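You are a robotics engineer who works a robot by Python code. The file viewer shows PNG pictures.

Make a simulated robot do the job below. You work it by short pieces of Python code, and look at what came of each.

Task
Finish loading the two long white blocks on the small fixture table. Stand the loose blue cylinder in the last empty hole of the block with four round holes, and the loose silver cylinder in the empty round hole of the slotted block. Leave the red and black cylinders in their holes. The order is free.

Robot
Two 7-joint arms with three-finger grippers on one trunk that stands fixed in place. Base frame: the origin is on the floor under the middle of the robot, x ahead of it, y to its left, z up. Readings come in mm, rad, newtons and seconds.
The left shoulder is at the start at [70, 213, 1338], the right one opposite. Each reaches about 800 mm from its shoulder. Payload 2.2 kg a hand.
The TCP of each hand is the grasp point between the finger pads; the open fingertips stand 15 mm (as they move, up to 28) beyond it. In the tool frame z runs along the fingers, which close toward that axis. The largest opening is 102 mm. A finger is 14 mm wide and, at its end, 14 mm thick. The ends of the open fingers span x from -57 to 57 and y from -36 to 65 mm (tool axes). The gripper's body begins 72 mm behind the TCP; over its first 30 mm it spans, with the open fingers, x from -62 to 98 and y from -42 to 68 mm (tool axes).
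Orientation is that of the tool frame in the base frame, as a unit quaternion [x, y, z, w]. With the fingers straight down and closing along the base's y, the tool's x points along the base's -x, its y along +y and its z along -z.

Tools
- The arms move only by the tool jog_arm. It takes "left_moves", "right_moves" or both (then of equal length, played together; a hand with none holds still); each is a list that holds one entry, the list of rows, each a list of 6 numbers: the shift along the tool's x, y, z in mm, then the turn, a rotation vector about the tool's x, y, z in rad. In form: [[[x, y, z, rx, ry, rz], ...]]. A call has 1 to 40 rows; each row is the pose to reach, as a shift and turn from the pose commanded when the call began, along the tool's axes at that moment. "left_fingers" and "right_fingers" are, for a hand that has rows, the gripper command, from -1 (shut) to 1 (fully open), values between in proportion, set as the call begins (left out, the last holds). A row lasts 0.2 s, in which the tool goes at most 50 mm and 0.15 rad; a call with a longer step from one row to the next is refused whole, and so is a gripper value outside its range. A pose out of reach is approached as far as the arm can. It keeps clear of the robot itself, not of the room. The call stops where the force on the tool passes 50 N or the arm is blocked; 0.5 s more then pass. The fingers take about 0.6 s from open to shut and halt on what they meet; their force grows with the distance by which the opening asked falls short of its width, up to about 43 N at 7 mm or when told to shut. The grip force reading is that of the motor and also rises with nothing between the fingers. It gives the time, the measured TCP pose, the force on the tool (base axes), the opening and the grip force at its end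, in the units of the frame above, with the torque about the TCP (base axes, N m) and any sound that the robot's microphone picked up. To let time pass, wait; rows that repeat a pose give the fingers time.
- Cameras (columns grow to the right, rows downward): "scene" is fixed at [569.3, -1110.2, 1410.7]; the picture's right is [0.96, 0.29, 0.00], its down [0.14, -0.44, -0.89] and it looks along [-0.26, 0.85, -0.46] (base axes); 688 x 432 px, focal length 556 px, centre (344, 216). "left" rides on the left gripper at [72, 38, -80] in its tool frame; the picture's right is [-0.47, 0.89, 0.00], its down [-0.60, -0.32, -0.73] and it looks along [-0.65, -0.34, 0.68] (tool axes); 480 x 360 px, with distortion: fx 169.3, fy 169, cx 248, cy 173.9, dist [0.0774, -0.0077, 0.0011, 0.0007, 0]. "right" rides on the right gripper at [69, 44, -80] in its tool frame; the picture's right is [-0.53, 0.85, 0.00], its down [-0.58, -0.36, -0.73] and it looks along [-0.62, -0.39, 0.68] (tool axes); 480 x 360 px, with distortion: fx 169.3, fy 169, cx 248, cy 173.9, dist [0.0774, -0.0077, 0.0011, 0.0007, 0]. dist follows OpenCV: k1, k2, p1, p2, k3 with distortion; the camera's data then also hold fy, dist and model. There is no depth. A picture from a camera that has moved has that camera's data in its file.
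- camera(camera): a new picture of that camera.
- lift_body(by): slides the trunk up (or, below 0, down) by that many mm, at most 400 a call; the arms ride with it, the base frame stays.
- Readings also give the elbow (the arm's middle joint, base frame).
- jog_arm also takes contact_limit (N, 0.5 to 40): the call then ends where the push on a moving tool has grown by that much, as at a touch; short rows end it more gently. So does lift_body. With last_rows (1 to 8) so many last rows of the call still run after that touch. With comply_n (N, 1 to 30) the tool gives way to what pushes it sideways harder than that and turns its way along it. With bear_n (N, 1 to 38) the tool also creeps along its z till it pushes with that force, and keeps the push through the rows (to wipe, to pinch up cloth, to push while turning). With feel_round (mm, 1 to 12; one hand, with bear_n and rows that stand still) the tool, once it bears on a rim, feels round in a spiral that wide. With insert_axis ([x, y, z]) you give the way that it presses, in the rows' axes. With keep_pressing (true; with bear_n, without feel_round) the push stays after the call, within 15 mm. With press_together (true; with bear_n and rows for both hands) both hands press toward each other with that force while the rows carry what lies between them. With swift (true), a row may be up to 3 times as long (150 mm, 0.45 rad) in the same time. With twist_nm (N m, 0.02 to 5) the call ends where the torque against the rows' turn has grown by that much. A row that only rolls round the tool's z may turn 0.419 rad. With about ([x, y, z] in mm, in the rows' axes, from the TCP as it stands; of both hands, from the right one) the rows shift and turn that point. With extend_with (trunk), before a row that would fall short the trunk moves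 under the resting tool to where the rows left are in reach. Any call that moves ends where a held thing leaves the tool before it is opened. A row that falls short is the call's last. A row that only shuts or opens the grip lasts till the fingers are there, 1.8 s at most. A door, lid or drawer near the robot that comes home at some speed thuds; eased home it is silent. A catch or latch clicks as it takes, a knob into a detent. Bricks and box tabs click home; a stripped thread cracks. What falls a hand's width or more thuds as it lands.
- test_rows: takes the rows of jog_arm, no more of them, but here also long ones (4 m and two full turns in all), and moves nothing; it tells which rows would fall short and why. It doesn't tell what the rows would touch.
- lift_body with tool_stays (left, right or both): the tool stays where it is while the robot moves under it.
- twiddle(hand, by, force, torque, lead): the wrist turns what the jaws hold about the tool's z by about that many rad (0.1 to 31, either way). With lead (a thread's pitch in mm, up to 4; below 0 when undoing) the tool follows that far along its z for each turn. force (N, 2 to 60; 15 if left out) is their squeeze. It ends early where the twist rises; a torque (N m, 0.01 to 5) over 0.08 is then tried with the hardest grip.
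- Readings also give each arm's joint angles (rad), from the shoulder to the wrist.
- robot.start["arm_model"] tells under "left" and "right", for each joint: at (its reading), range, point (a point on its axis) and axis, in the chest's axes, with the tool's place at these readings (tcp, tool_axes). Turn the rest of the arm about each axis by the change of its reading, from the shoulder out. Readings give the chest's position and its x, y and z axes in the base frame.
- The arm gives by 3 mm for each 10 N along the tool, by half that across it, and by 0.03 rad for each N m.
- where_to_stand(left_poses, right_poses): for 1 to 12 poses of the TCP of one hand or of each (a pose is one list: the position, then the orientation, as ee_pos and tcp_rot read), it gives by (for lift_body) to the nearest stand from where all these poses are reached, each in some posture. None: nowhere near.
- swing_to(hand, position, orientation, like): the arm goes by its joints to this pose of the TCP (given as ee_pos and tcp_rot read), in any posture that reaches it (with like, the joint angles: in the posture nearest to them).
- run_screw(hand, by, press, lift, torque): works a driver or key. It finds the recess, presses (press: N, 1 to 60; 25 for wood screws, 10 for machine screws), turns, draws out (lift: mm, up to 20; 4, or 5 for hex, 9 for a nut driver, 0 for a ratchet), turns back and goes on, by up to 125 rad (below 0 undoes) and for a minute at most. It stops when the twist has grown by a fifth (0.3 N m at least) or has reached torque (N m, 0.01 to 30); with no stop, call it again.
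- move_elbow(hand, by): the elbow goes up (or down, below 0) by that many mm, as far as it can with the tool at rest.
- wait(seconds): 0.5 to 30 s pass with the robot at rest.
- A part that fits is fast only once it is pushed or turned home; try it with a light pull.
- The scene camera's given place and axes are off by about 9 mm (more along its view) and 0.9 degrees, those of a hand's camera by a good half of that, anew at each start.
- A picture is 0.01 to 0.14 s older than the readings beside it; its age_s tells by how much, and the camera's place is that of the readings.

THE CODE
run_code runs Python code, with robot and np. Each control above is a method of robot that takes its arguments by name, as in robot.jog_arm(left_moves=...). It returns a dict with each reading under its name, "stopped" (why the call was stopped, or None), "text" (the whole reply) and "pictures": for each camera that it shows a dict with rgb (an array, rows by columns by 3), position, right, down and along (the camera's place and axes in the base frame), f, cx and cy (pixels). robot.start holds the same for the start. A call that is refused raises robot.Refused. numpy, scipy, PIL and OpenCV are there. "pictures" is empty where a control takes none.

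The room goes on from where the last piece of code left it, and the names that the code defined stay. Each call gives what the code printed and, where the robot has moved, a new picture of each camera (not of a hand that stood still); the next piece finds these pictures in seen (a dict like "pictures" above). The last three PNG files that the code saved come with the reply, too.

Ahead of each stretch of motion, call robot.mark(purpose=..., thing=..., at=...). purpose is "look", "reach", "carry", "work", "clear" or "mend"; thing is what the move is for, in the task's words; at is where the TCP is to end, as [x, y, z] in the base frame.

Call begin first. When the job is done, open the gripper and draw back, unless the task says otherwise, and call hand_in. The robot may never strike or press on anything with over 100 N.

Request:
begin()

```text
The code runs in /workdir/runs/start0.
time_s: 0.0
left_ee_pos: [474.8, -46.0, 1178.3]
left_tcp_rot: [0.0, 1.0, 0.0, 0.001]
left_ft_force: [-0.2, 0.1, -0.4]
left_moment: [-0.05, -0.01, 0.03]
left_finger_gap: 99.9
left_grip_force: 0.1
left_joint angles: [1.717, 0.096, -1.59, 1.382, 1.716, -1.593, 1.288]
left_elbow: [369.0, 214.0, 1382.2]
right_ee_pos: [312.5, -360.6, 1194.2]
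right_tcp_rot: [0.0, 1.0, -0.001, 0.0]
right_ft_force: [0.0, 0.3, 1.5]
right_moment: [0.0, 0.01, -0.01]
right_finger_gap: 99.4
right_grip_force: 0.0
right_joint angles: [0.49, 1.705, -0.284, 2.293, -1.344, 1.649, -2.461]
right_elbow: [79.8, -510.5, 1377.1]
trunk travel left (down, up): [-875.0, 65.0]
chest position: [0.1, -1.2, 1337.6]
chest axes: [[1.0, -0.0002, 0.0], [0.0002, 1.0, 0.0], [0.0, 0.0, 1.0]]
at 0 s; pictures: scene, right, left
```

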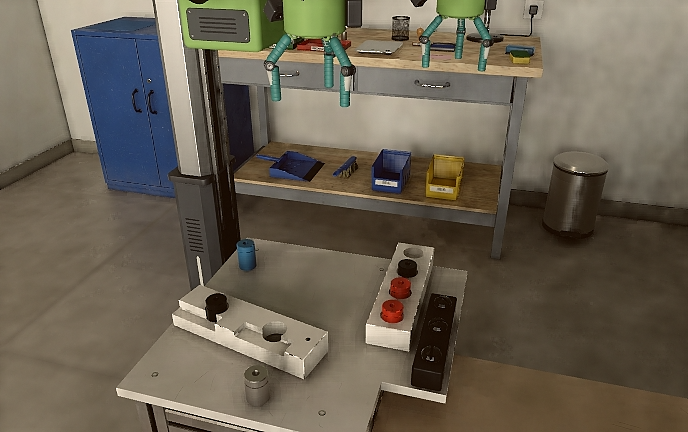

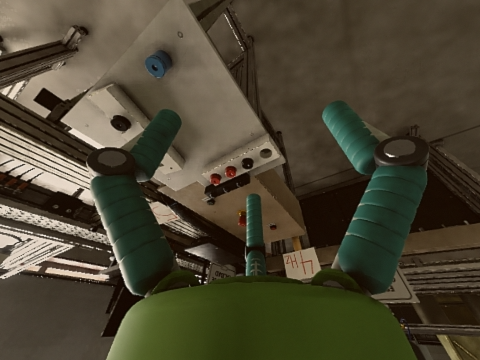

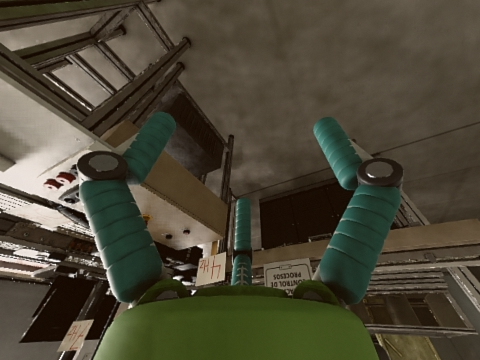

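```python
import cv2, json
from PIL import Image
S=robot.start
print(S.keys())
for k,v in S['pictures'].items():
    print(k,{a:(b if a!='rgb' else b.shape) for a,b in v.items()})
print(S['arm_model'])
def crop(p,box,s,name):
    im=Image.fromarray(p['rgb']).crop(box)
    im=im.resize((im.width*s,im.height*s),Image.BICUBIC); im.save(name)
P0=S['pictures']
crop(P0['scene'],(110,220,480,432),4,'a.png')
crop(P0['right'],(50,0,320,230),5,'b.png')
```

```text
dict_keys(['stopped', 'text', 'time_s', 'left_ee_pos', 'left_tcp_rot', 'left_ft_force', 'left_moment', 'left_finger_gap', 'left_grip_force', 'left_joint angles', 'left_elbow', 'right_ee_pos', 'right_tcp_rot', 'right_ft_force', 'right_moment', 'right_finger_gap', 'right_grip_force', 'right_joint angles', 'right_elbow', 'trunk travel left (down, up)', 'chest position', 'chest axes', 'pictures', 'arm_model'])
scene {'position': array([  569.3, -1110.2,  1410.7]), 'right': array([0.9558, 0.2942, 0.    ]), 'down': array([ 0.1355, -0.4403, -0.8875]), 'along': array([-0.2611,  0.8483, -0.4607]), 'f': 556.4, 'cx': 344.0, 'cy': 216.0, 'age_s': 0.134, 'rgb': (432, 688, 3)}
right {'position': array([ 243.3, -315.3, 1272.3]), 'right': array([5.340e-01, 8.455e-01, 5.000e-04]), 'down': array([ 0.5767, -0.3647,  0.7311]), 'along': array([ 0.6183, -0.3901, -0.6822]), 'f': 169.3, 'cx': 248.0, 'cy': 173.9, 'fy': 169.0, 'dist': array([ 0.0774, -0.0077,  0.0011,  0.0007,  0.    ]), 'model': 'radial', 'age_s': 0.142, 'rgb': (360, 480, 3)}
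left {'position': array([ 401.8,   -8.2, 1259. ]), 'right': array([ 4.631e-01,  8.863e-01, -5.000e-04]), 'down': array([ 0.6043, -0.3154,  0.7317]), 'along': array([ 0.6484, -0.3391, -0.6817]), 'f': 169.3, 'cx': 248.0, 'cy': 173.9, 'fy': 169.0, 'dist': array([ 0.0774, -0.0077,  0.0011,  0.0007,  0.    ]), 'model': 'radial', 'age_s': 0.116, 'rgb': (360, 480, 3)}
{'left': {'at': [1.7174, 0.09669, -1.58947, 1.383, 1.71566, -1.59366, 1.28823], 'range': [[-1.15192, 2.96706], [-0.40143, 2.56563], [-2.56563, 2.56563], [0.03491, 2.51327], [-2.86234, 2.86234], [-2.00713, 2.00713], [-3.00197, 3.00197]], 'point': [[70.0, 146.2, 0.0], [70.0, 213.3, 0.0], [159.1, 222.0, 13.2], [369.8, 213.8, 43.7], [422.0, 136.3, 49.9], [475.1, -45.3, 54.2], [475.1, -45.3, -0.8]], 'axis': [[0.0, -1.0, 0.0], [-0.1461, 0.0, 0.9893], [-0.9847, -0.0965, -0.1454], [0.1442, 0.0186, -0.9894], [-0.2803, 0.9597, -0.0228], [-0.9599, -0.2803, 0.0006], [0.0006, 0.0001, 1.0]], 'slides': [False, False, False, False, False, False, False], 'tcp': [475.0, -45.3, -159.3], 'tool_axes': [[-1.0, -0.0016, 0.0006], [-0.0016, 1.0, -0.0001], [-0.0006, -0.0001, -1.0]]}, 'right': {'at': [0.49061, 1.70449, -0.28449, 2.29336, -1.34303, 1.64846, -2.46091], 'range': [[-1.15192, 2.96706], [-0.40143, 2.56563], [-2.56563, 2.56563], [0.03491, 2.51327], [-2.86234, 2.86234], [-2.00713, 2.00713], [-3.00197, 3.00197]], 'point': [[70.0, -146.2, 0.0], [70.0, -213.3, 0.0], [64.3, -303.0, 10.6], [79.2, -513.3, 41.4], [165.4, -479.5, 54.8], [312.1, -360.7, 69.4], [312.1, -360.7, 14.4]], 'axis': [[0.0, -1.0, 0.0], [-0.882, 0.0, -0.4712], [-0.0628, -0.9911, 0.1175], [-0.2007, 0.1279, 0.9713], [0.7749, 0.6273, 0.0775], [-0.6292, 0.7772, 0.0], [-0.0001, 0.0, -1.0]], 'slides': [False, False, False, False, False, False, False], 'tcp': [312.1, -360.7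, -144.1], 'tool_axes': [[-1.0, 0.0002, 0.0001], [0.0002, 1.0, 0.0], [-0.0001, 0.0, -1.0]]}}
at 0 s; pictures: a.png, b.png
```

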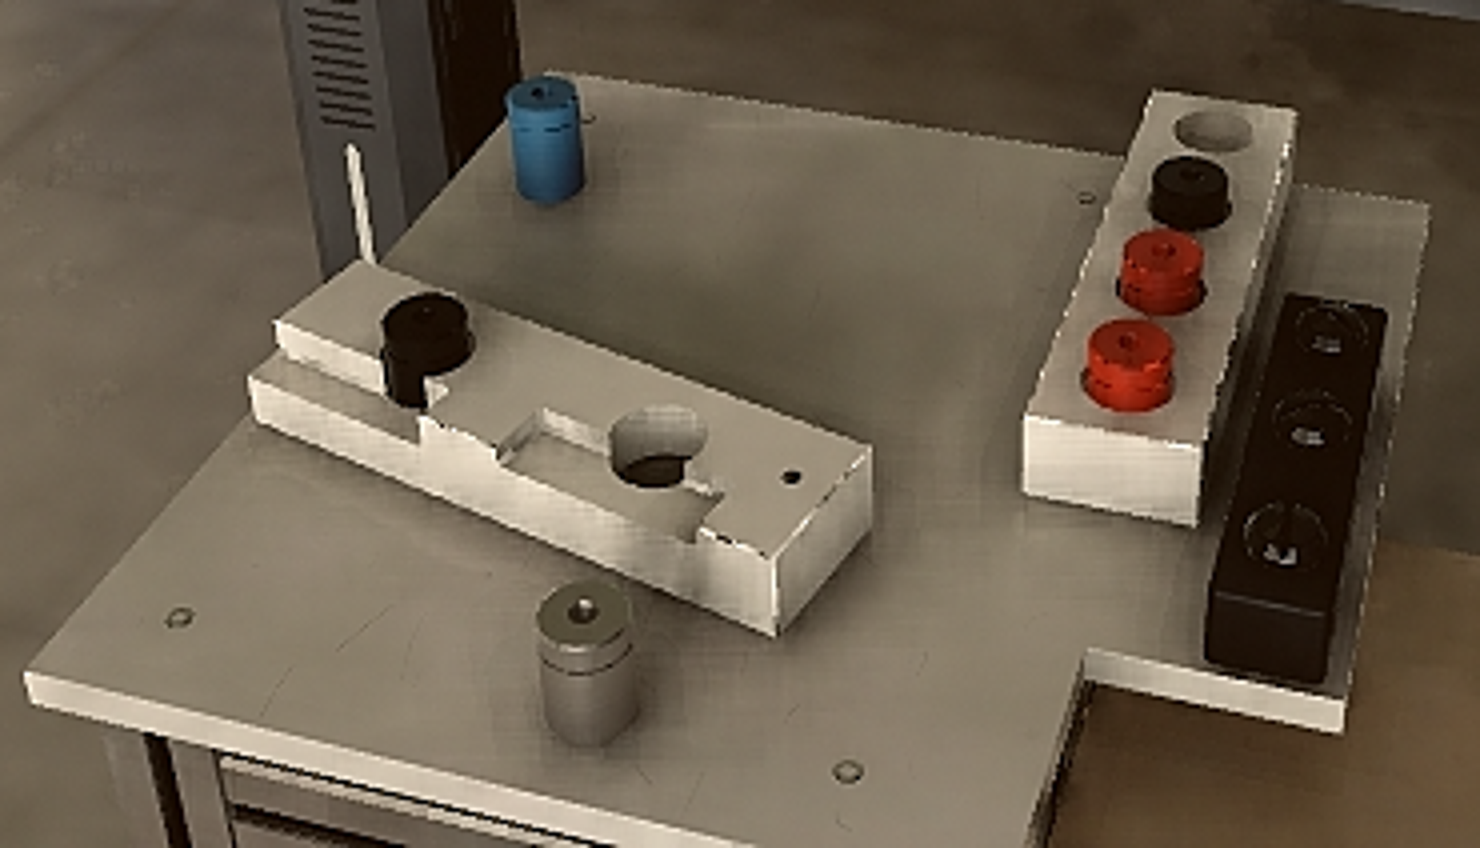

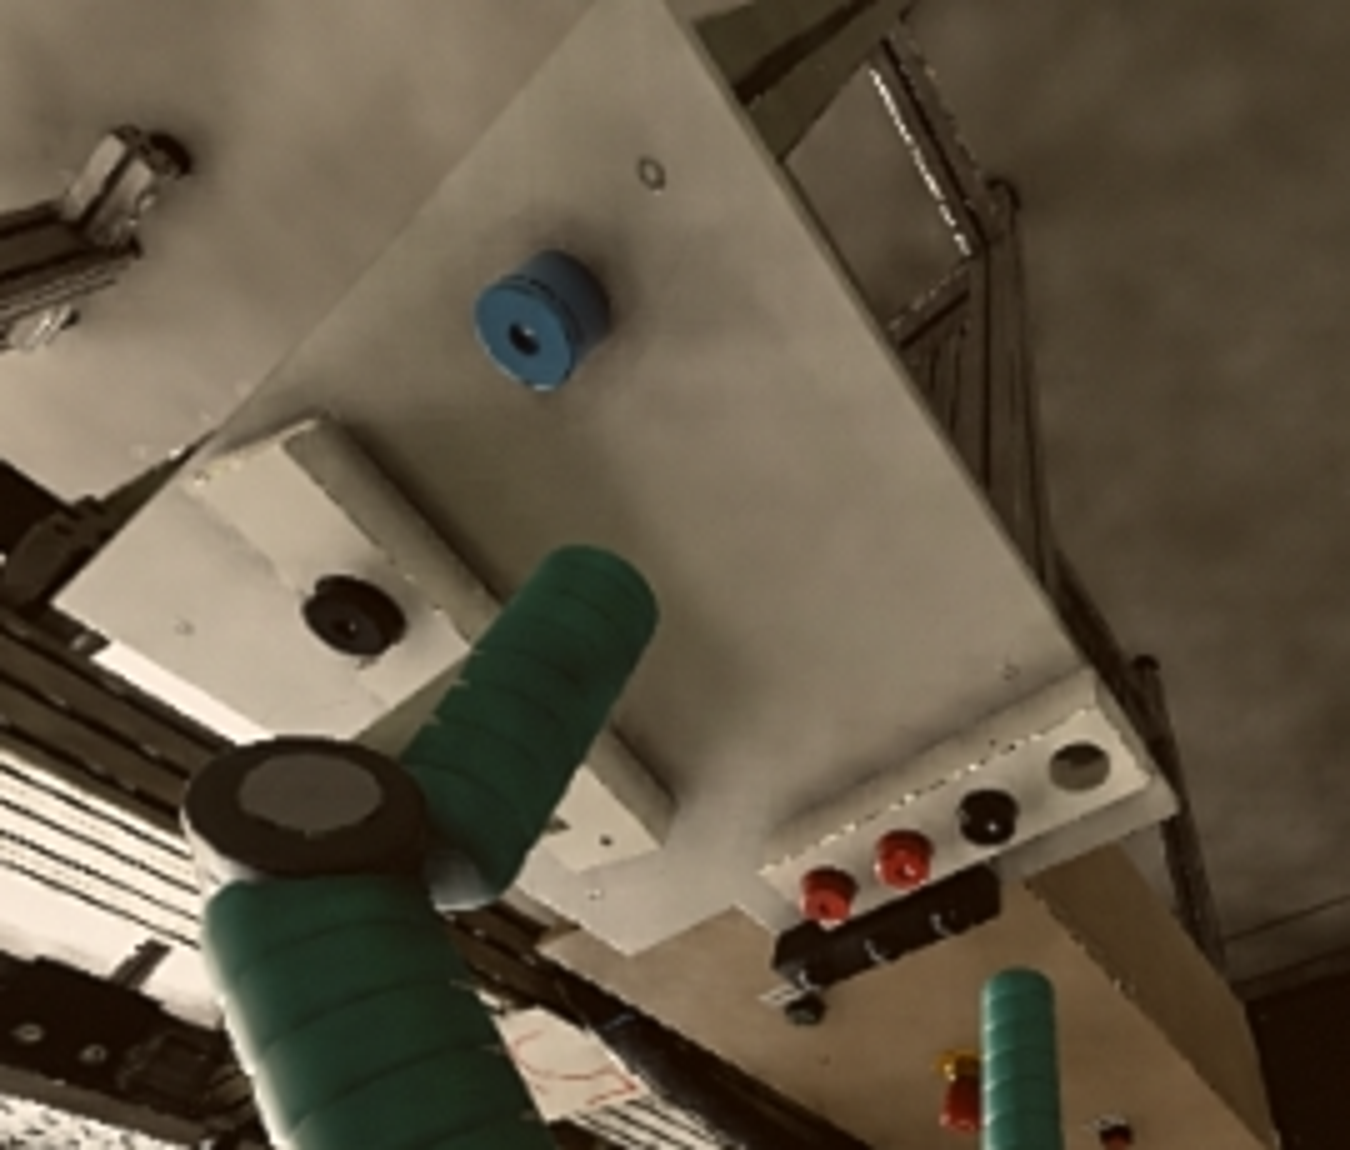

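```python
from scipy.spatial.transform import Rotation as Rot
def ray(p,u,v):
    if 'dist' in p:
        K=np.array([[p['f'],0,p['cx']],[0,p['fy'],p['cy']],[0,0,1]])
        x,y=cv2.undistortPointsIter(np.array([[[u,v]]],float),K,np.array(p['dist']),None,None,(3,100,1e-9))[0,0]
    else:
        x,y=(u-p['cx'])/p['f'],(v-p['cy'])/p['f']
    d=x*p['right']+y*p['down']+p['along']
    return np.array(p['position'],float),d/np.linalg.norm(d)
def proj(p,X):
    X=np.atleast_2d(X)-p['position']
    c=np.stack([X@p['right'],X@p['down'],X@p['along']],1)
    x=c[:,0]/c[:,2];y=c[:,1]/c[:,2]
    if 'dist' in p:
        k1,k2,p1,p2,k3=p['dist'];r2=x*x+y*y
        rad=1+k1*r2+k2*r2**2+k3*r2**3
        xd=x*rad+2*p1*x*y+p2*(r2+2*x*x); yd=y*rad+p1*(r2+2*y*y)+2*p2*x*y
        return np.stack([xd*p['f']+p['cx'],yd*p['fy']+p['cy']],1)
    return np.stack([x*p['f']+p['cx'],y*p['f']+p['cy']],1)
def tri(rs):
    A=np.zeros((3,3));b=np.zeros(3)
    for o,d in rs:
        M=np.eye(3)-np.outer(d,d);A+=M;b+=M@o
    X=np.linalg.solve(A,b)
    return X,[np.linalg.norm(np.cross(X-o,d)) for o,d in rs]
def onz(p,u,v,z):
    o,d=ray(p,u,v); return o+d*(z-o[2])/d[2]
pts={'blue':((541,93),(523,337)),'blackS':((425,316),(350,625)),'red1':((1128,343),(825,908)),'red2':((1162,251),(905,866)),'black':((1191,175),(990,824)),'hole4':((1213,130),(1080,767)),'small':((791,476),(605,840)),'s1':((588,118),(651,173)),'s2':((1086,198),(1009,672)),'s3':((179,617),(183,627)),'s4':((848,771),(596,893))}
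for k,(a,b) in pts.items():
    X,e=tri([ray(P0['scene'],a[0]/4+110,a[1]/4+220),ray(P0['right'],b[0]/5+50,b[1]/5)])
    print(k,X.round(1),np.round(e,1))
crop(P0['left'],(0,100,240,300),5,'b.png')
crop(P0['scene'],(225,230,275,280),16,'a.png')
crop(P0['scene'],(225,305,345,420),9,'c.png')
```

```text
blue [ 231.1 -472.   995.5] [10.1 10.1]
blackS [ 256.5 -606.4  992.9] [10.3 10.3]
red1 [ 466.  -557.2  998. ] [5.1 5.1]
red2 [ 464.4 -505.6  997.7] [3.7 3.7]
black [ 463.6 -457.   997.4] [3. 3.]
hole4 [ 462.8 -410.4  988.5] [2.9 2.9]
small [ 384.1 -628.8  981.5] [7.2 7.2]
s1 [ 225.1 -426.   958.2] [9.6 9.6]
s2 [ 420.7 -422.1  958.7] [4.8 4.8]
s3 [ 227.5 -708.   950. ] [10.3 10.3]
s4 [ 426.2 -701.5  949.5] [7.1 7.1]
at 0 s; pictures: b.png, a.png, c.png
```

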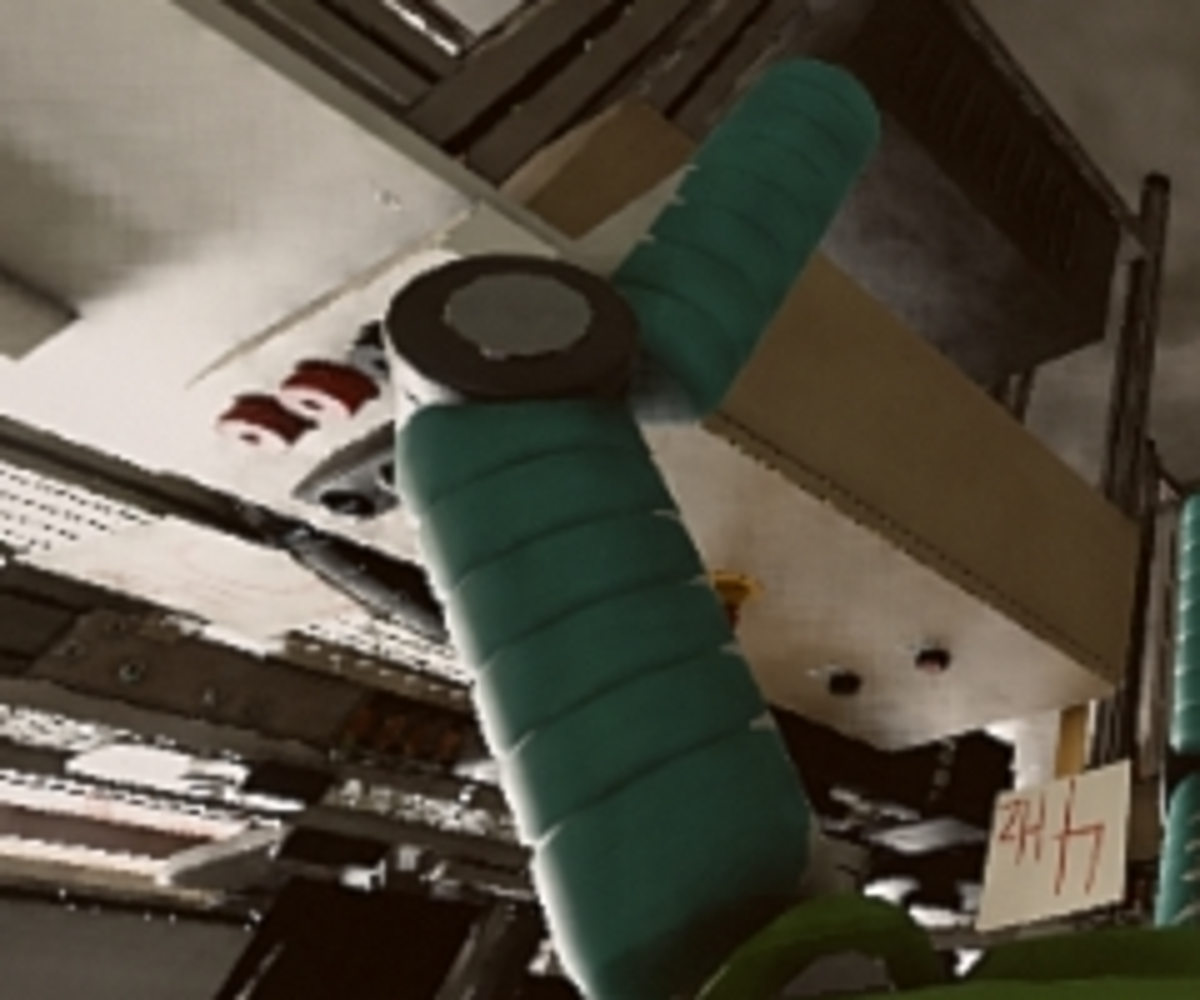

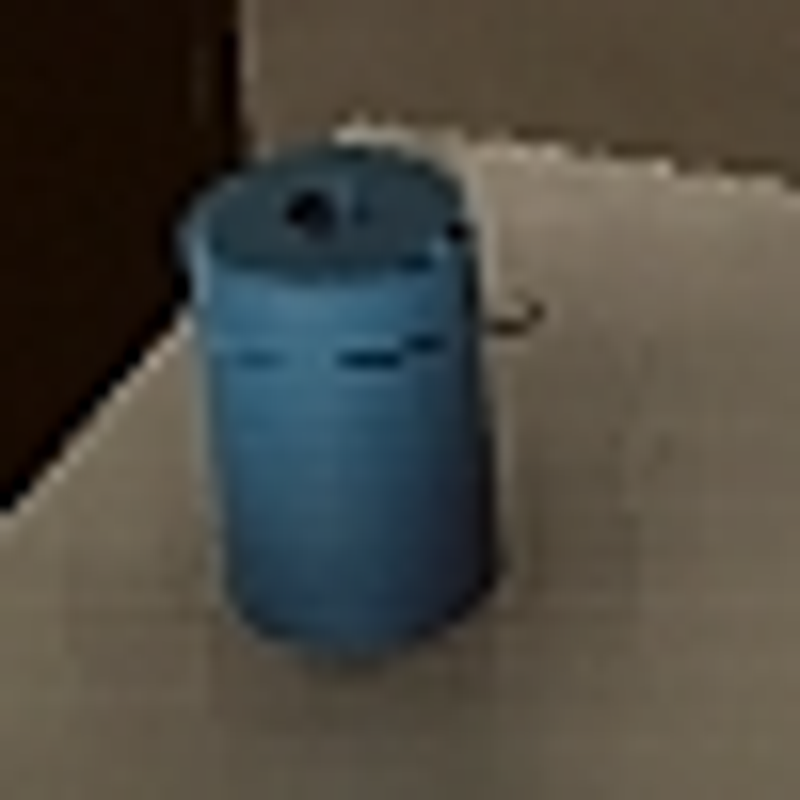

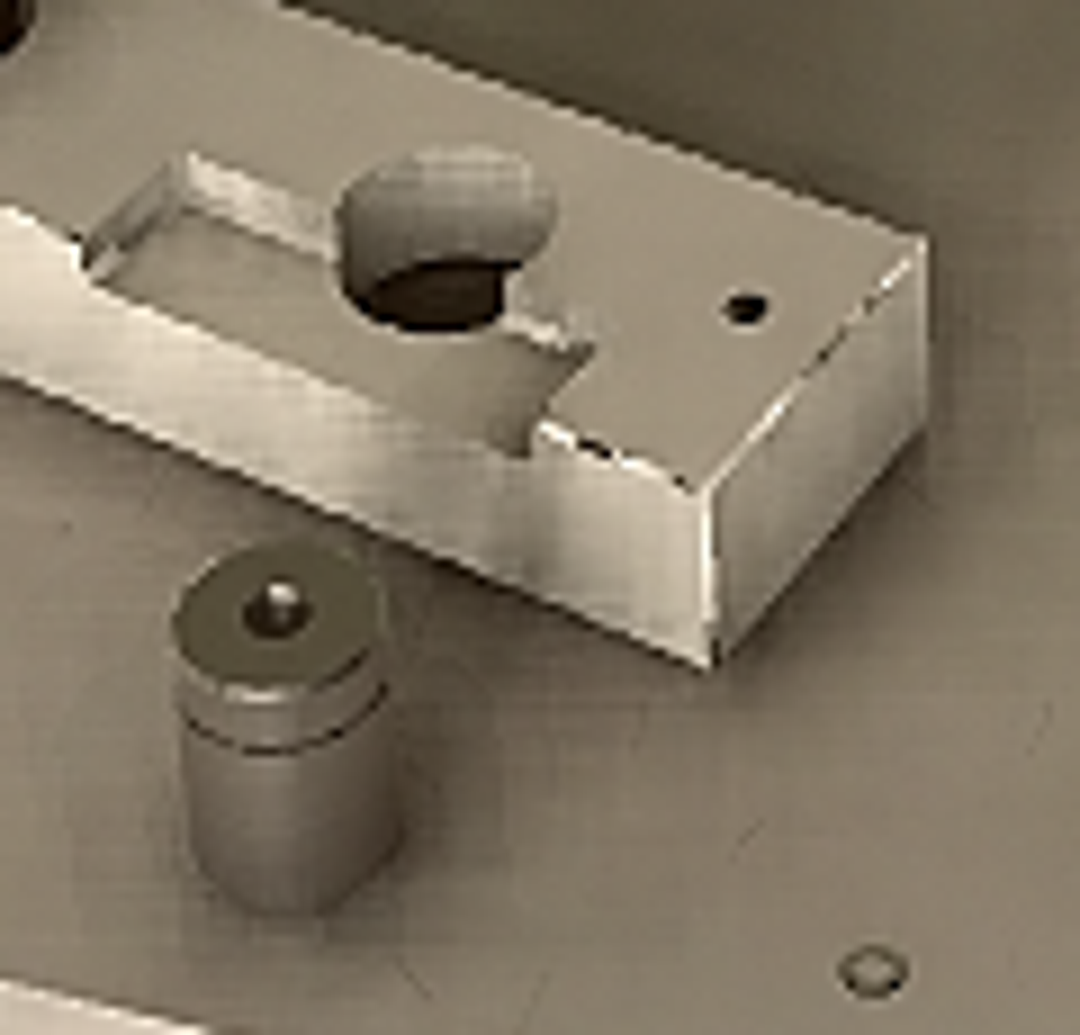

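```python
def pose(r,h='right'):
    return np.array(r[h+'_ee_pos'],float),Rot.from_quat(r[h+'_tcp_rot']).as_matrix()
def overlay(p,curves,box,s,name,col=(255,255,0)):
    im=np.array(Image.fromarray(p['rgb']).crop(box).resize(((box[2]-box[0])*s,(box[3]-box[1])*s),Image.BICUBIC))
    for c in curves:
        uv=(proj(p,c)-box[:2])*s
        for q in uv:
            if np.all(np.abs(q)<1e4): cv2.circle(im,(int(round(q[0])),int(round(q[1]))),1,col,-1)
    Image.fromarray(im).save(name)
def circ(c,r,n=60,R=np.eye(3)):
    a=np.linspace(0,2*np.pi,n,endpoint=False)
    return np.array(c)+np.stack([r*np.cos(a),r*np.sin(a),0*a],1)@R.T
def fingers(t,R,gap,ztip):
    cs=[]
    for az in (90,210,330):
        r=gap/2+7
        for z in (ztip,ztip-7,ztip-25):
            cs.append(circ(t+R@np.array([r*np.cos(np.radians(az)),r*np.sin(np.radians(az)),z]),7,24,R))
    return cs
t,R=pose(S)
overlay(P0['right'],fingers(t,R,99.4,15),(70,80,440,300),4,'a.png')
tl,Rl=pose(S,'left')
overlay(P0['scene'],fingers(t,R,99.4,15)+fingers(tl,Rl,99.9,15),(250,0,510,120),6,'b.png')
print(R.T@(P0['right']['position']-t))
for z in (990,997):
  print(onz(P0['scene'],225+278/9,305+612/9,z))
print(onz(P0['scene'],225+450/9,305+215/9,982))
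q=[0,1,0,0]
print(robot.where_to_stand(right_poses=[[231,-472,1010]+q,[463,-410,1010]+q,[345,-690,1010]+q,[345,-690,1070]+q,[345,-625,1060]+q])['text'])
```

```text
[ 69.2         45.14370956 -78.19044371]
[ 347.90950986 -709.41081809  990.        ]
[ 351.59321185 -716.07952328  997.        ]
[ 333.70439455 -626.82827904  982.        ]
by: -100.0
at 0 s; pictures: scene, a.png, b.png
```

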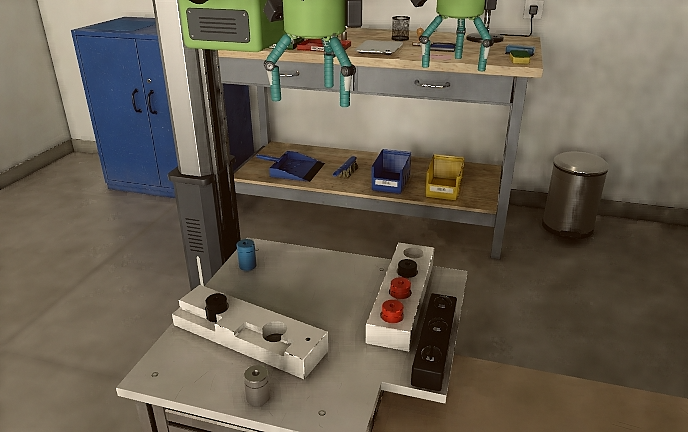

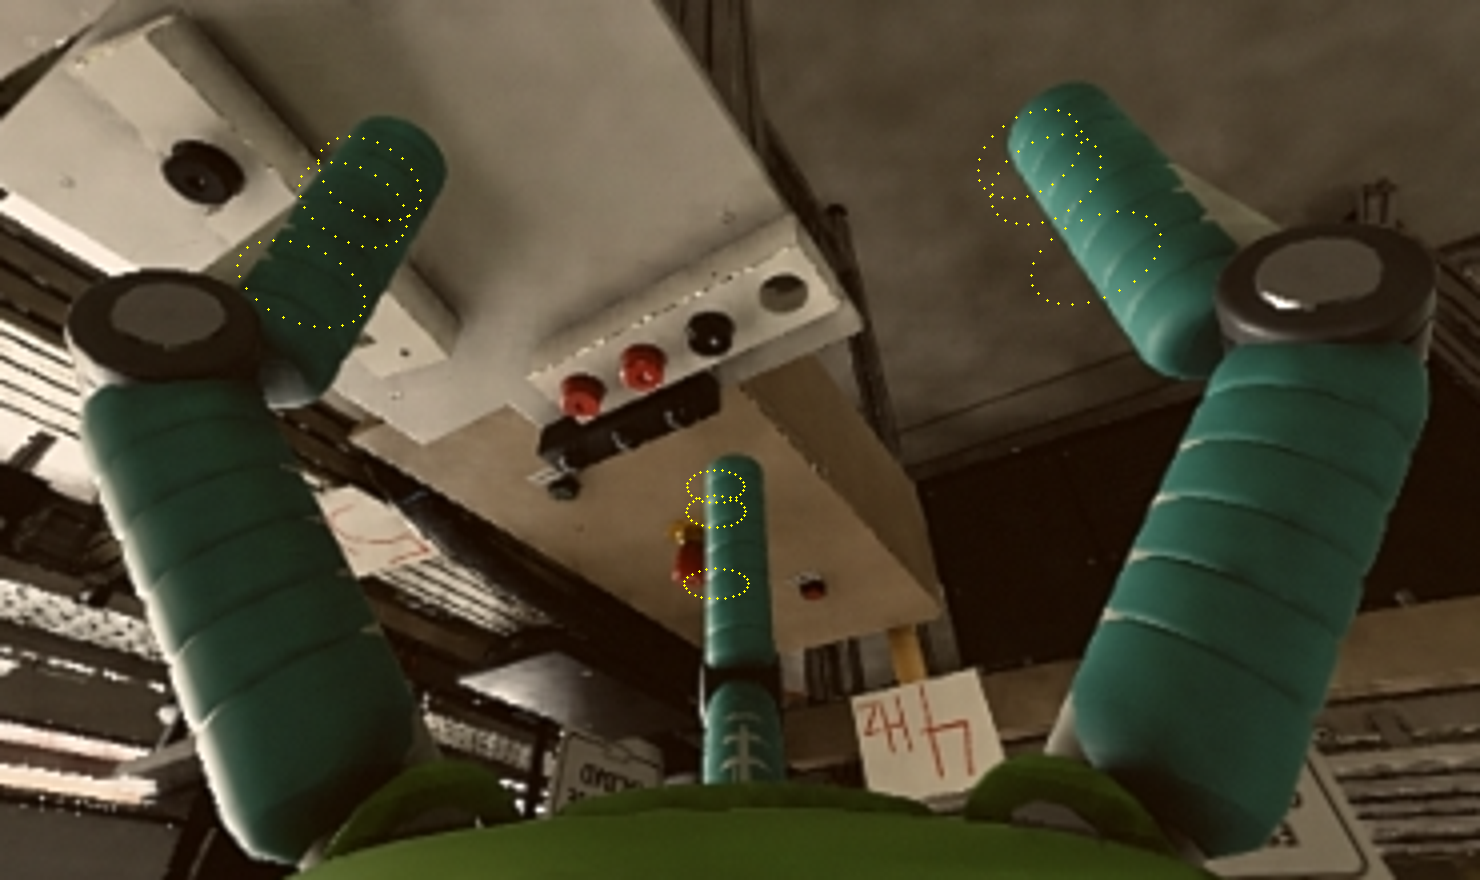

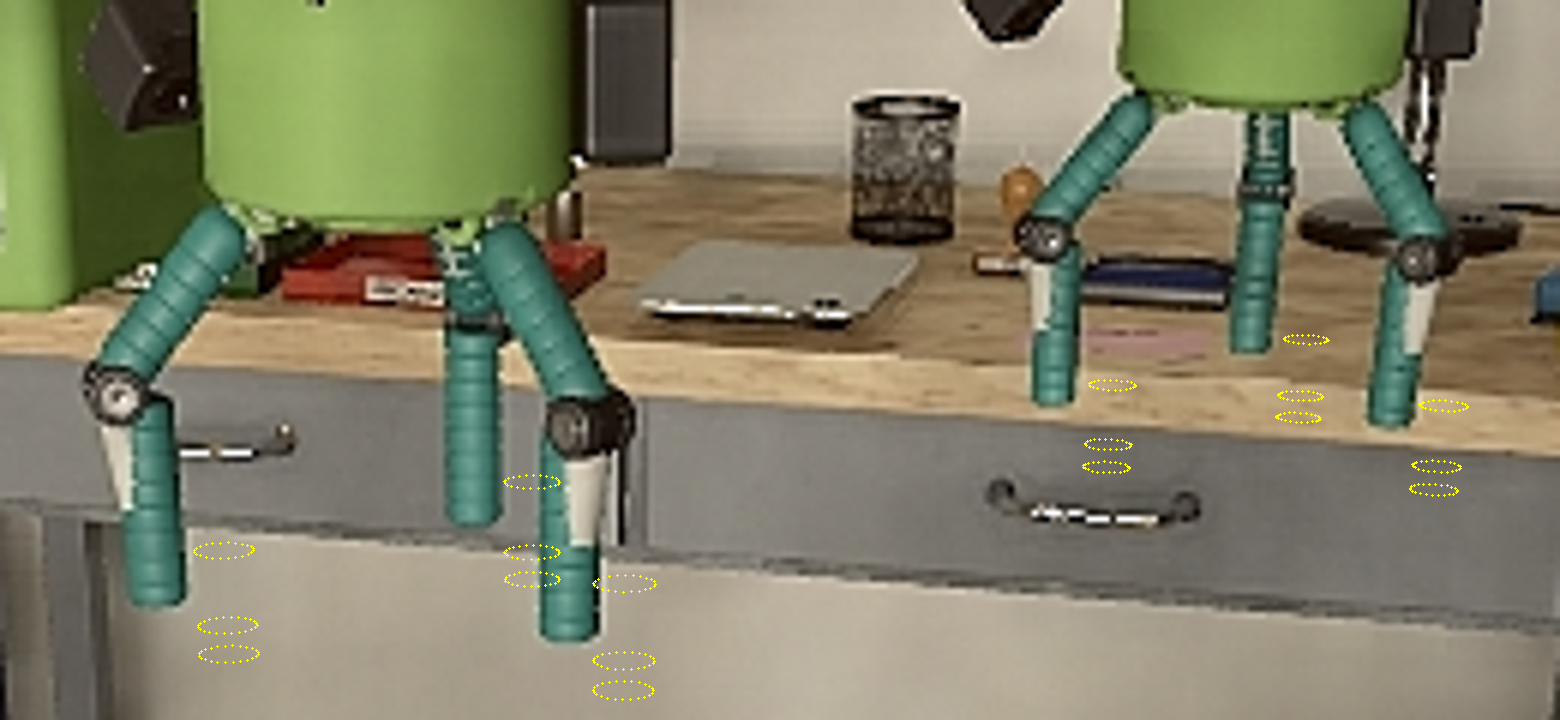

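```python
from scipy.optimize import least_squares
def adj(p,c):
    # c: shift (camera axes), rotvec (camera axes)
    M=np.stack([p['right'],p['down'],p['along']],1)
    U,_,Vt=np.linalg.svd(M);M=U@Vt
    M2=M@Rot.from_rotvec(c[3:]).as_matrix()
    q=dict(p);q['position']=p['position']+M@c[:3];q['right'],q['down'],q['along']=M2.T
    return q
def tip(t,R,az,gap,z):
    r=gap/2+7
    return t+R@np.array([r*np.cos(np.radians(az)),r*np.sin(np.radians(az)),z])
obs=[] # (cam, pic, name, u, v, sigma)
for k,(a,b) in pts.items():
    obs.append(('scene',P0['scene'],k,a[0]/4+110,a[1]/4+220,.5))
    obs.append(('right',P0['right'],k,b[0]/5+50,b[1]/5,.5))
obs.append(('scene',P0['scene'],'silver',225+278/9,305+612/9,.5))
obs.append(('scene',P0['scene'],'holeS',225+447/9,305+213/9,.5))
fixed=[]
for az,uv in ((330,(158,598)),(90,(473,519)),(210,(569,633))):
    fixed.append(('scene',P0['scene'],tip(t,R,az,101,15),uv[0]/6+250,uv[1]/6,.7))
for az,uv in ((330,(1053,401)),(90,(1251,348)),(210,(1390,421))):
    fixed.append(('scene',P0['scene'],tip(tl,Rl,az,101,15),uv[0]/6+250,uv[1]/6,.7))
for az,uv in ((330,(392,160)),(90,(1060,125)),(210,(734,471))):
    fixed.append(('right',P0['right'],tip(t,R,az,101,15),uv[0]/4+70,uv[1]/4+80,2))
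init={'blue':[231,-472,995],'blackS':[256,-606,993],'red1':[466,-557,998],'red2':[464,-505,998],'black':[463,-457,997],'hole4':[463,-410,988],'small':[384,-629,982],'s1':[225,-426,958],'s2':[420,-422,958],'s3':[227,-708,950],'s4':[426,-701,950],'silver':[350,-712,995],'holeS':[334,-627,982]}
same=[('s1','s2'),('s1','s3'),('s1','s4'),('red1','red2'),('red1','black'),('blue','silver'),('small','holeS')]
def BA(verbose=True):
    names=list(init)
    def un(x): return {'scene':x[:6],'right':x[6:12]},{n:x[12+3*i:15+3*i] for i,n in enumerate(names)}
    def res(x):
        C,X=un(x);r=[C['scene'][:3]/[6,6,9],C['scene'][3:]/.012,C['right'][:3]/3.5,C['right'][3:]/.007]
        for c,p,n,u,v,s in obs: r.append((proj(adj(p,C[c]),X[n])[0]-[u,v])/s)
        for c,p,Y,u,v,s in fixed: r.append((proj(adj(p,C[c]),Y)[0]-[u,v])/s)
        for a,b in same: r.append([(X[a][2]-X[b][2])/.3])
        return np.concatenate(r)
    x0=np.concatenate([np.zeros(12)]+[init[n] for n in names])
    o=least_squares(res,x0,x_scale='jac',loss='soft_l1',f_scale=2)
    C,X=un(o.x);sd=un(np.sqrt(np.diag(np.linalg.inv(o.jac.T@o.jac))))
    if verbose:
        print('cost',o.cost,len(o.fun))
        for c in C: print(c,C[c][:3].round(1),np.degrees(C[c][3:]).round(2))
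        for n in names: print(n,X[n].round(1),sd[1][n].round(1))
        for c,p,n,u,v,s in obs:
            e=proj(adj(p,C[c]),X[n])[0]-[u,v]
            if np.abs(e).max()>1.5*s: print('res',c,n,e.round(1))
        for c,p,Y,u,v,s in fixed: 
            e=proj(adj(p,C[c]),Y)[0]-[u,v]
            if np.abs(e).max()>s: print('resf',c,Y.round(),e.round(1))
    return C,X
C,X=BA()
sc=adj(P0['scene'],C['scene']);zt=X['s1'][2]
cs=[]
for n,r in (('blue',15),('silver',15)):
    cs+=[circ(X[n],r),circ([X[n][0],X[n][1],zt],r)]
for n in ('red1','red2','black','blackS'): cs.append(circ(X[n],15))
for n in ('hole4','holeS'): cs.append(circ(X[n],16))
overlay(sc,cs,(190,230,450,420),6,'a.png')
```

```text
cost 10.694152500284961 85
scene [ 4.1  0.3 13.1] [-0.8   0.61  0.55]
right [-2.8  3.8 -1.1] [ 0.04 -0.53  0.21]
blue [ 237.9 -476.5  990. ] [1.1 1.5 1.6]
blackS [ 262.2 -610.3  991.4] [1.4 2.1 1.6]
red1 [ 473.  -566.9  993.2] [1.8 1.8 1.5]
red2 [ 473.2 -516.6  993.2] [1.7 1.7 1.5]
black [ 473.6 -468.6  993. ] [1.6 1.7 1.6]
hole4 [ 473.2 -419.6  980.5] [1.5 1.6 1.7]
small [ 390.1 -636.9  980.5] [1.7 2.1 1.8]
s1 [ 231.8 -429.9  950.7] [1.2 1.5 1.8]
s2 [ 430.2 -430.6  950.7] [1.4 1.6 1.8]
s3 [ 231.8 -708.6  950.7] [1.7 2.6 1.8]
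s4 [ 430.4 -708.6  950.7] [2.  2.2 1.8]
silver [ 360.4 -711.6  990. ] [1.8 2.4 1.6]
holeS [ 346.9 -630.5  980.5] [1.7 2.3 1.8]
res right red1 [ 0.3 -1. ]
res right black [-0.2  0.9]
at 0 s; pictures: a.png
```

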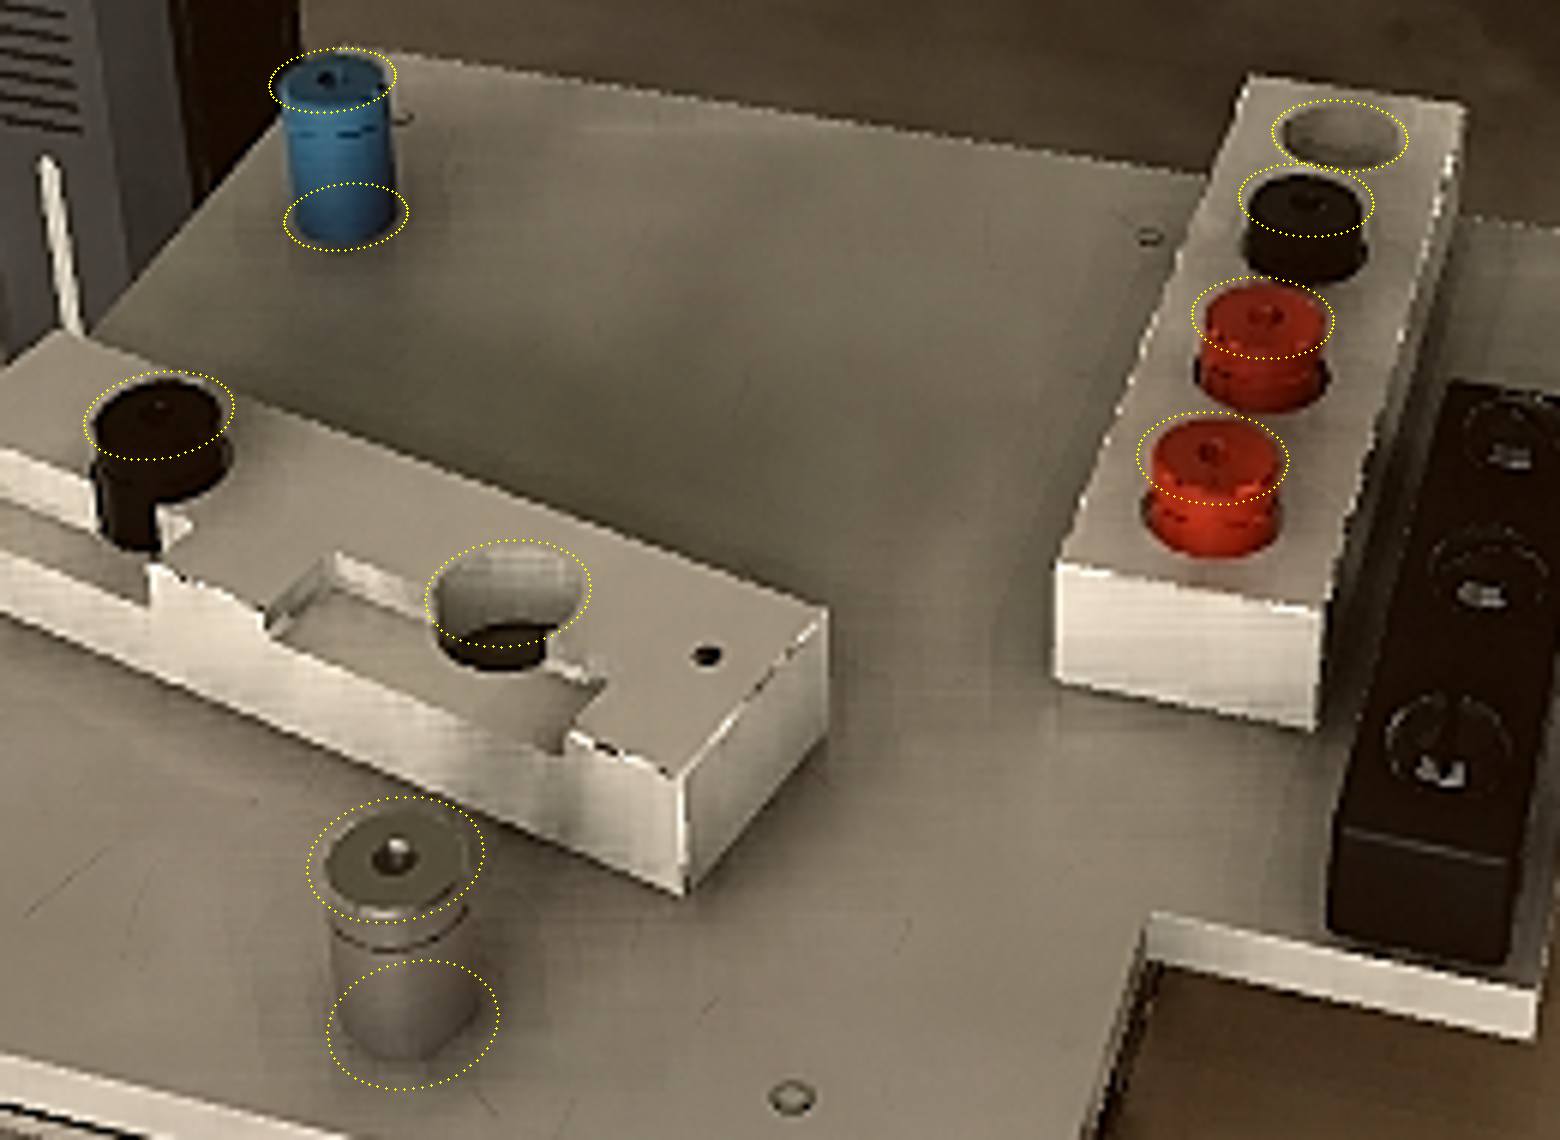

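```python
cs=[]
cs+=[circ(X['blue'],12.5),circ([X['blue'][0],X['blue'][1],zt],12.5)]
for h in (35,):
    s=onz(sc,225+278/9,305+612/9,zt+h);print(s)
    cs+=[circ(s,12.5),circ([s[0],s[1],zt],12.5)]
for n in ('red1','red2','black','blackS'): cs.append(circ(X[n],12.5))
for n in ('hole4','holeS'): cs.append(circ(X[n],14.5))
cs.append(circ(X['holeS']-[0,0,22],14.5))
overlay(sc,cs,(190,230,450,420),6,'a.png')
print(robot.where_to_stand(right_poses=[[238,-476,1005]+q,[473,-420,1005]+q,[473,-420,1060]+q,[360,-712,1000]+q,[360,-712,1050]+q,[347,-630,1000]+q])['text'])
def rows_for(p0,R0,path):
    return [[*(R0.T@(np.array(p)-p0)),0,0,0] for p in path]
print(robot.test_rows(right_moves=[rows_for(t,R,[[238,-476,1140],[238,-476,1005],[473,-420,1050],[360,-712,1040],[360,-712,1000]])])['text'])
```

```text
[ 358.22338324 -707.60895346  985.69960043]
by: None
right hand would fall short: row 4, 5 (row 4: joint 7 at its end (1 is at the shoulder); short by 233.0 mm and 0.0 rad; the last pose is in reach with the trunk moved by -50.0 mm; with extend_with the robot looks for a place from which the rows are in reach)
at 0 s; pictures: scene, a.png
```

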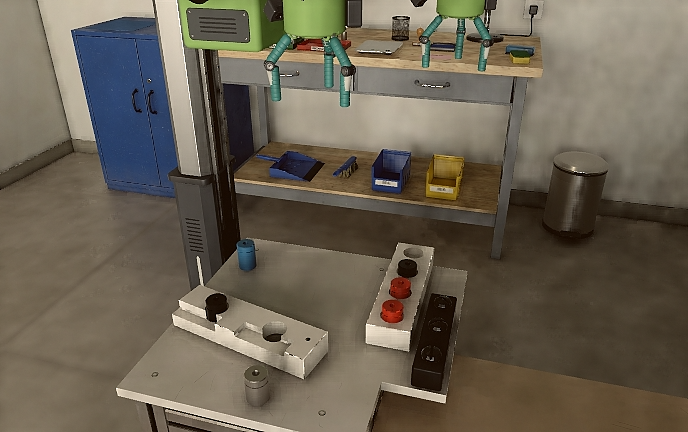

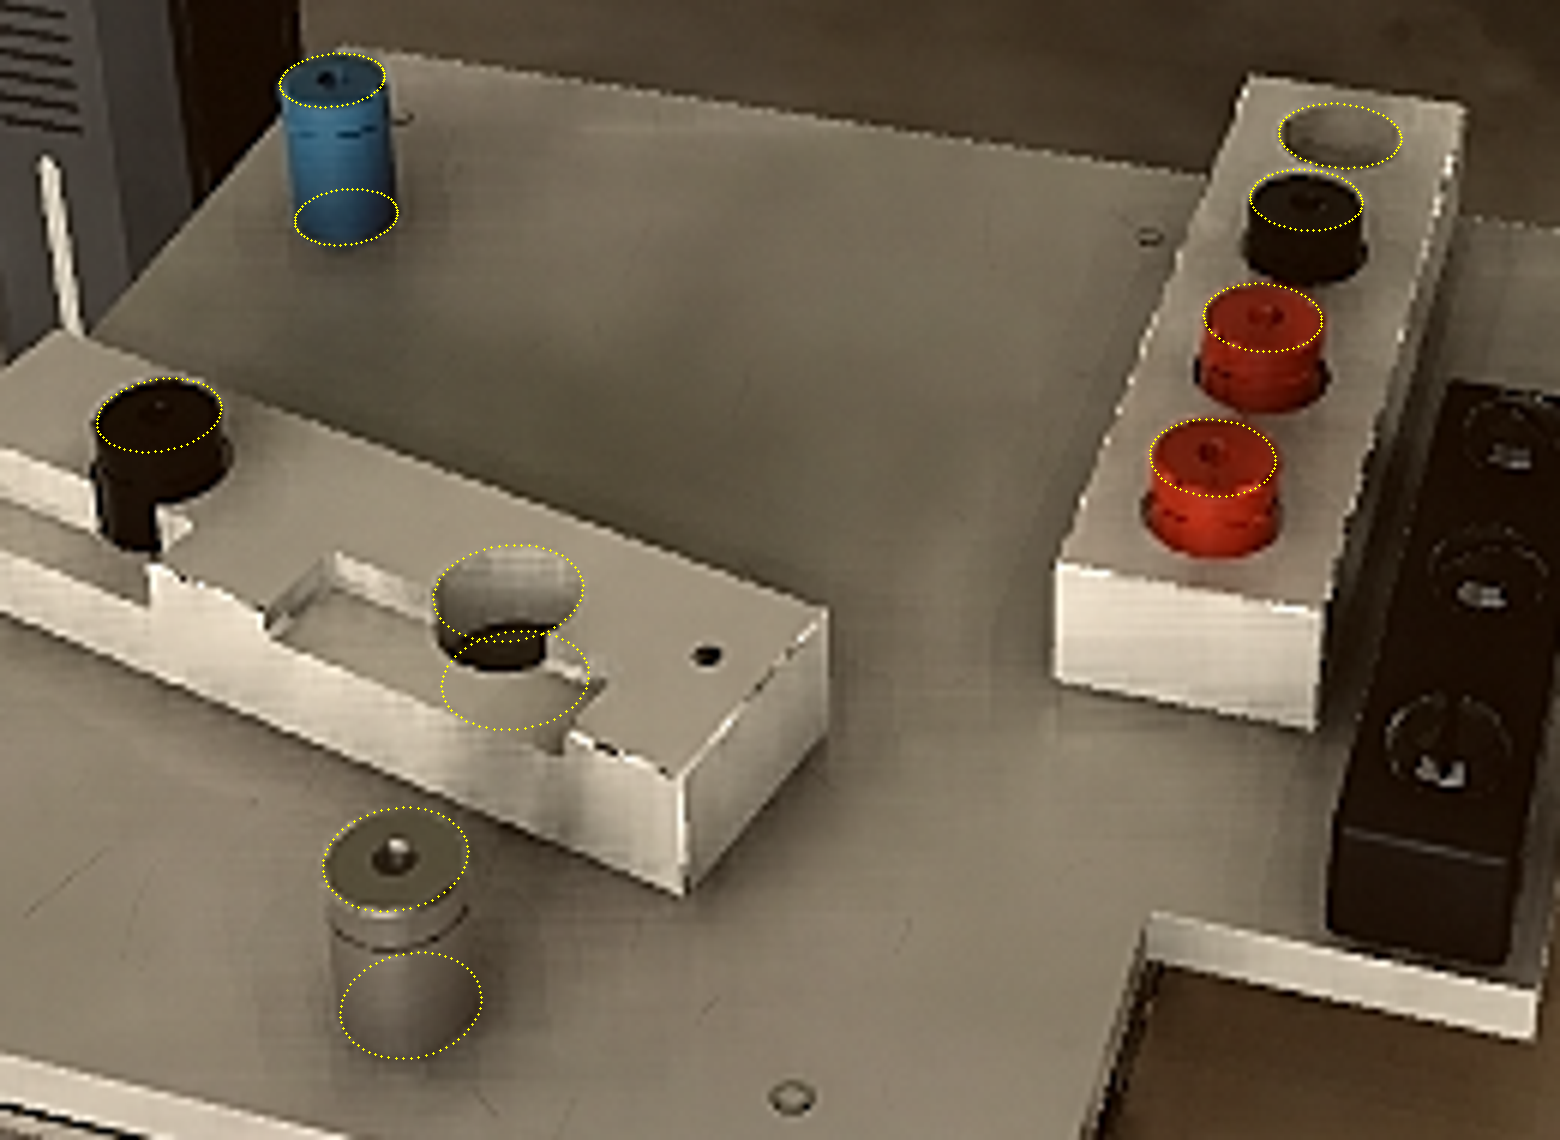

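```python
Rd=np.diag([-1.,1,-1])
def Ry(deg): return Rot.from_euler('z',deg,degrees=True).as_matrix()@Rd
def rows_pose(p0,R0,path):
    return [[*(R0.T@(np.array(p,float)-p0)),*Rot.from_matrix(R0.T@Rr).as_rotvec()] for p,Rr in path]
for dz in (80,100,120):
  for y1,y2,y3 in ((-20,-20,-50),(-30,-30,-60),(-30,-30,-90),(-60,-90,-90)):
    path=[([238,-476,1140],Ry(y1)),([238,-476,1005+dz],Ry(y1)),([238,-476,1060+dz],Ry(y1)),([473,-420,1060+dz],Ry(y2)),([473,-420,1005+dz],Ry(y2)),([473,-420,1050+dz],Ry(y2)),([358,-708,1045+dz],Ry(y3)),([358,-708,1000+dz],Ry(y3)),([358,-708,1045+dz],Ry(y3)),([347,-630,1045+dz],Ry(y3)),([347,-630,1000+dz],Ry(y3))]
    print(dz,y1,y2,y3,robot.test_rows(right_moves=[rows_pose(t,R,path)])['text'])
```

```text
80 -20 -20 -50 every row is in reach
80 -30 -30 -60 every row is in reach
80 -30 -30 -90 every row is in reach
80 -60 -90 -90 every row is in reach
100 -20 -20 -50 every row is in reach
100 -30 -30 -60 every row is in reach
100 -30 -30 -90 every row is in reach
100 -60 -90 -90 every row is in reach
120 -20 -20 -50 every row is in reach
120 -30 -30 -60 every row is in reach
120 -30 -30 -90 every row is in reach
120 -60 -90 -90 every row is in reach
at 0 s; pictures: scene
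```

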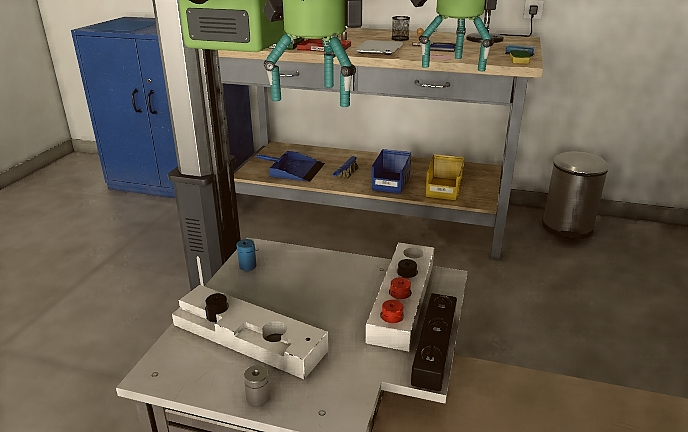

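```python
from scipy.spatial.transform import Slerp
log=[]
cmd=[t.copy(),R.copy()]
def show(r):
    print('stop',r['stopped'],'| pos',r['right_ee_pos'],'rot',r['right_tcp_rot'],'F',r['right_ft_force'],'M',r['right_moment'],'gap',r['right_finger_gap'],'grip',r['right_grip_force'],'\n q',r['right_joint angles'],'chest',r.get('chest position'))
def plan(way,R1,n,p0=None,R0=None):
    # Bezier through control points, eased in time
    p0=cmd[0] if p0 is None else p0; R0=cmd[1] if R0 is None else R0
    cp=np.array([p0]+[np.array(w,float) for w in way])
    u=np.linspace(0,1,400);B=np.repeat(cp[None],400,0)
    while B.shape[1]>1: B=B[:,:-1]*(1-u)[:,None,None]+B[:,1:]*u[:,None,None]
    B=B[:,0];L=np.r_[0,np.cumsum(np.linalg.norm(np.diff(B,axis=0),axis=1))];L=L/max(L[-1],1e-9)
    sl=Slerp([0,1],Rot.from_matrix([R0,R1]));path=[]
    for i in range(1,n+1):
        s=i/n; s=.25*s+.75*(.5-.5*np.cos(np.pi*s)); s=min(s,1)
        path.append((np.array([np.interp(s,L,B[:,k]) for k in range(3)]),sl(s).as_matrix()))
    return path
def go(path,fing=None,**kw):
    rows=[[float(x) for x in r] for r in rows_pose(cmd[0],cmd[1],path)]
    if fing is not None: kw['right_fingers']=fing
    r=robot.jog_arm(right_moves=[rows],**kw)
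    if r['stopped'] is None and not ({'bear_n','comply_n'}&set(kw)): cmd[0],cmd[1]=np.array(path[-1][0],float),path[-1][1]
    else: cmd[0],cmd[1]=pose(r)
    log.append(r);show(r);return r
def snap():
    out={}
    for c in ('right','scene'):
        r=robot.camera(camera=c); out[c]=r['pictures'][c]
    return out
robot.mark(purpose='reach',thing='blue cylinder',at=[238,-476.5,1007])
r1=go(plan([[238,-476.5,1170],[238,-476.5,1142]],Ry(-30),7),fing=0.0)
P1=snap()
r2=robot.lift_body(by=-100);show(r2);cmd[0]=cmd[0]+[0,0,-100]
P2=snap()
print(r1['pictures'].keys())
for r,P in ((r1,P1),(r2,P2)):
    tt,RR=pose(r);print(RR.T@(P['right']['position']-tt))
crop(P1['right'],(0,0,480,360),3,'a.png')
crop(P2['right'],(0,0,480,360),3,'b.png')
```

```text
stop None | pos [237.6, -476.8, 1142.0] rot [0.259, 0.966, 0.0, 0.001] F [-0.7, 0.2, -0.2] M [0.0, -0.02, -0.01] gap 49.3 grip 0.0 
 q [0.712, 2.19, -1.031, 2.21, -1.306, 1.138, -2.522] chest [0.2, -1.3, 1337.6]
stop None | pos [237.1, -476.4, 1041.7] rot [0.259, 0.966, 0.0, 0.001] F [-0.6, -0.9, -0.6] M [0.01, -0.01, 0.04] gap 49.3 grip 0.0 
 q [0.707, 2.192, -1.03, 2.211, -1.306, 1.134, -2.52] chest [-0.4, 0.6, 1237.9]
dict_keys([])
[ 69.95366963  44.4218422  -78.81227088]
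[ 69.59711709  45.20512078 -79.11117714]
at 4 s; pictures: scene, right, left, a.png, b.png
```

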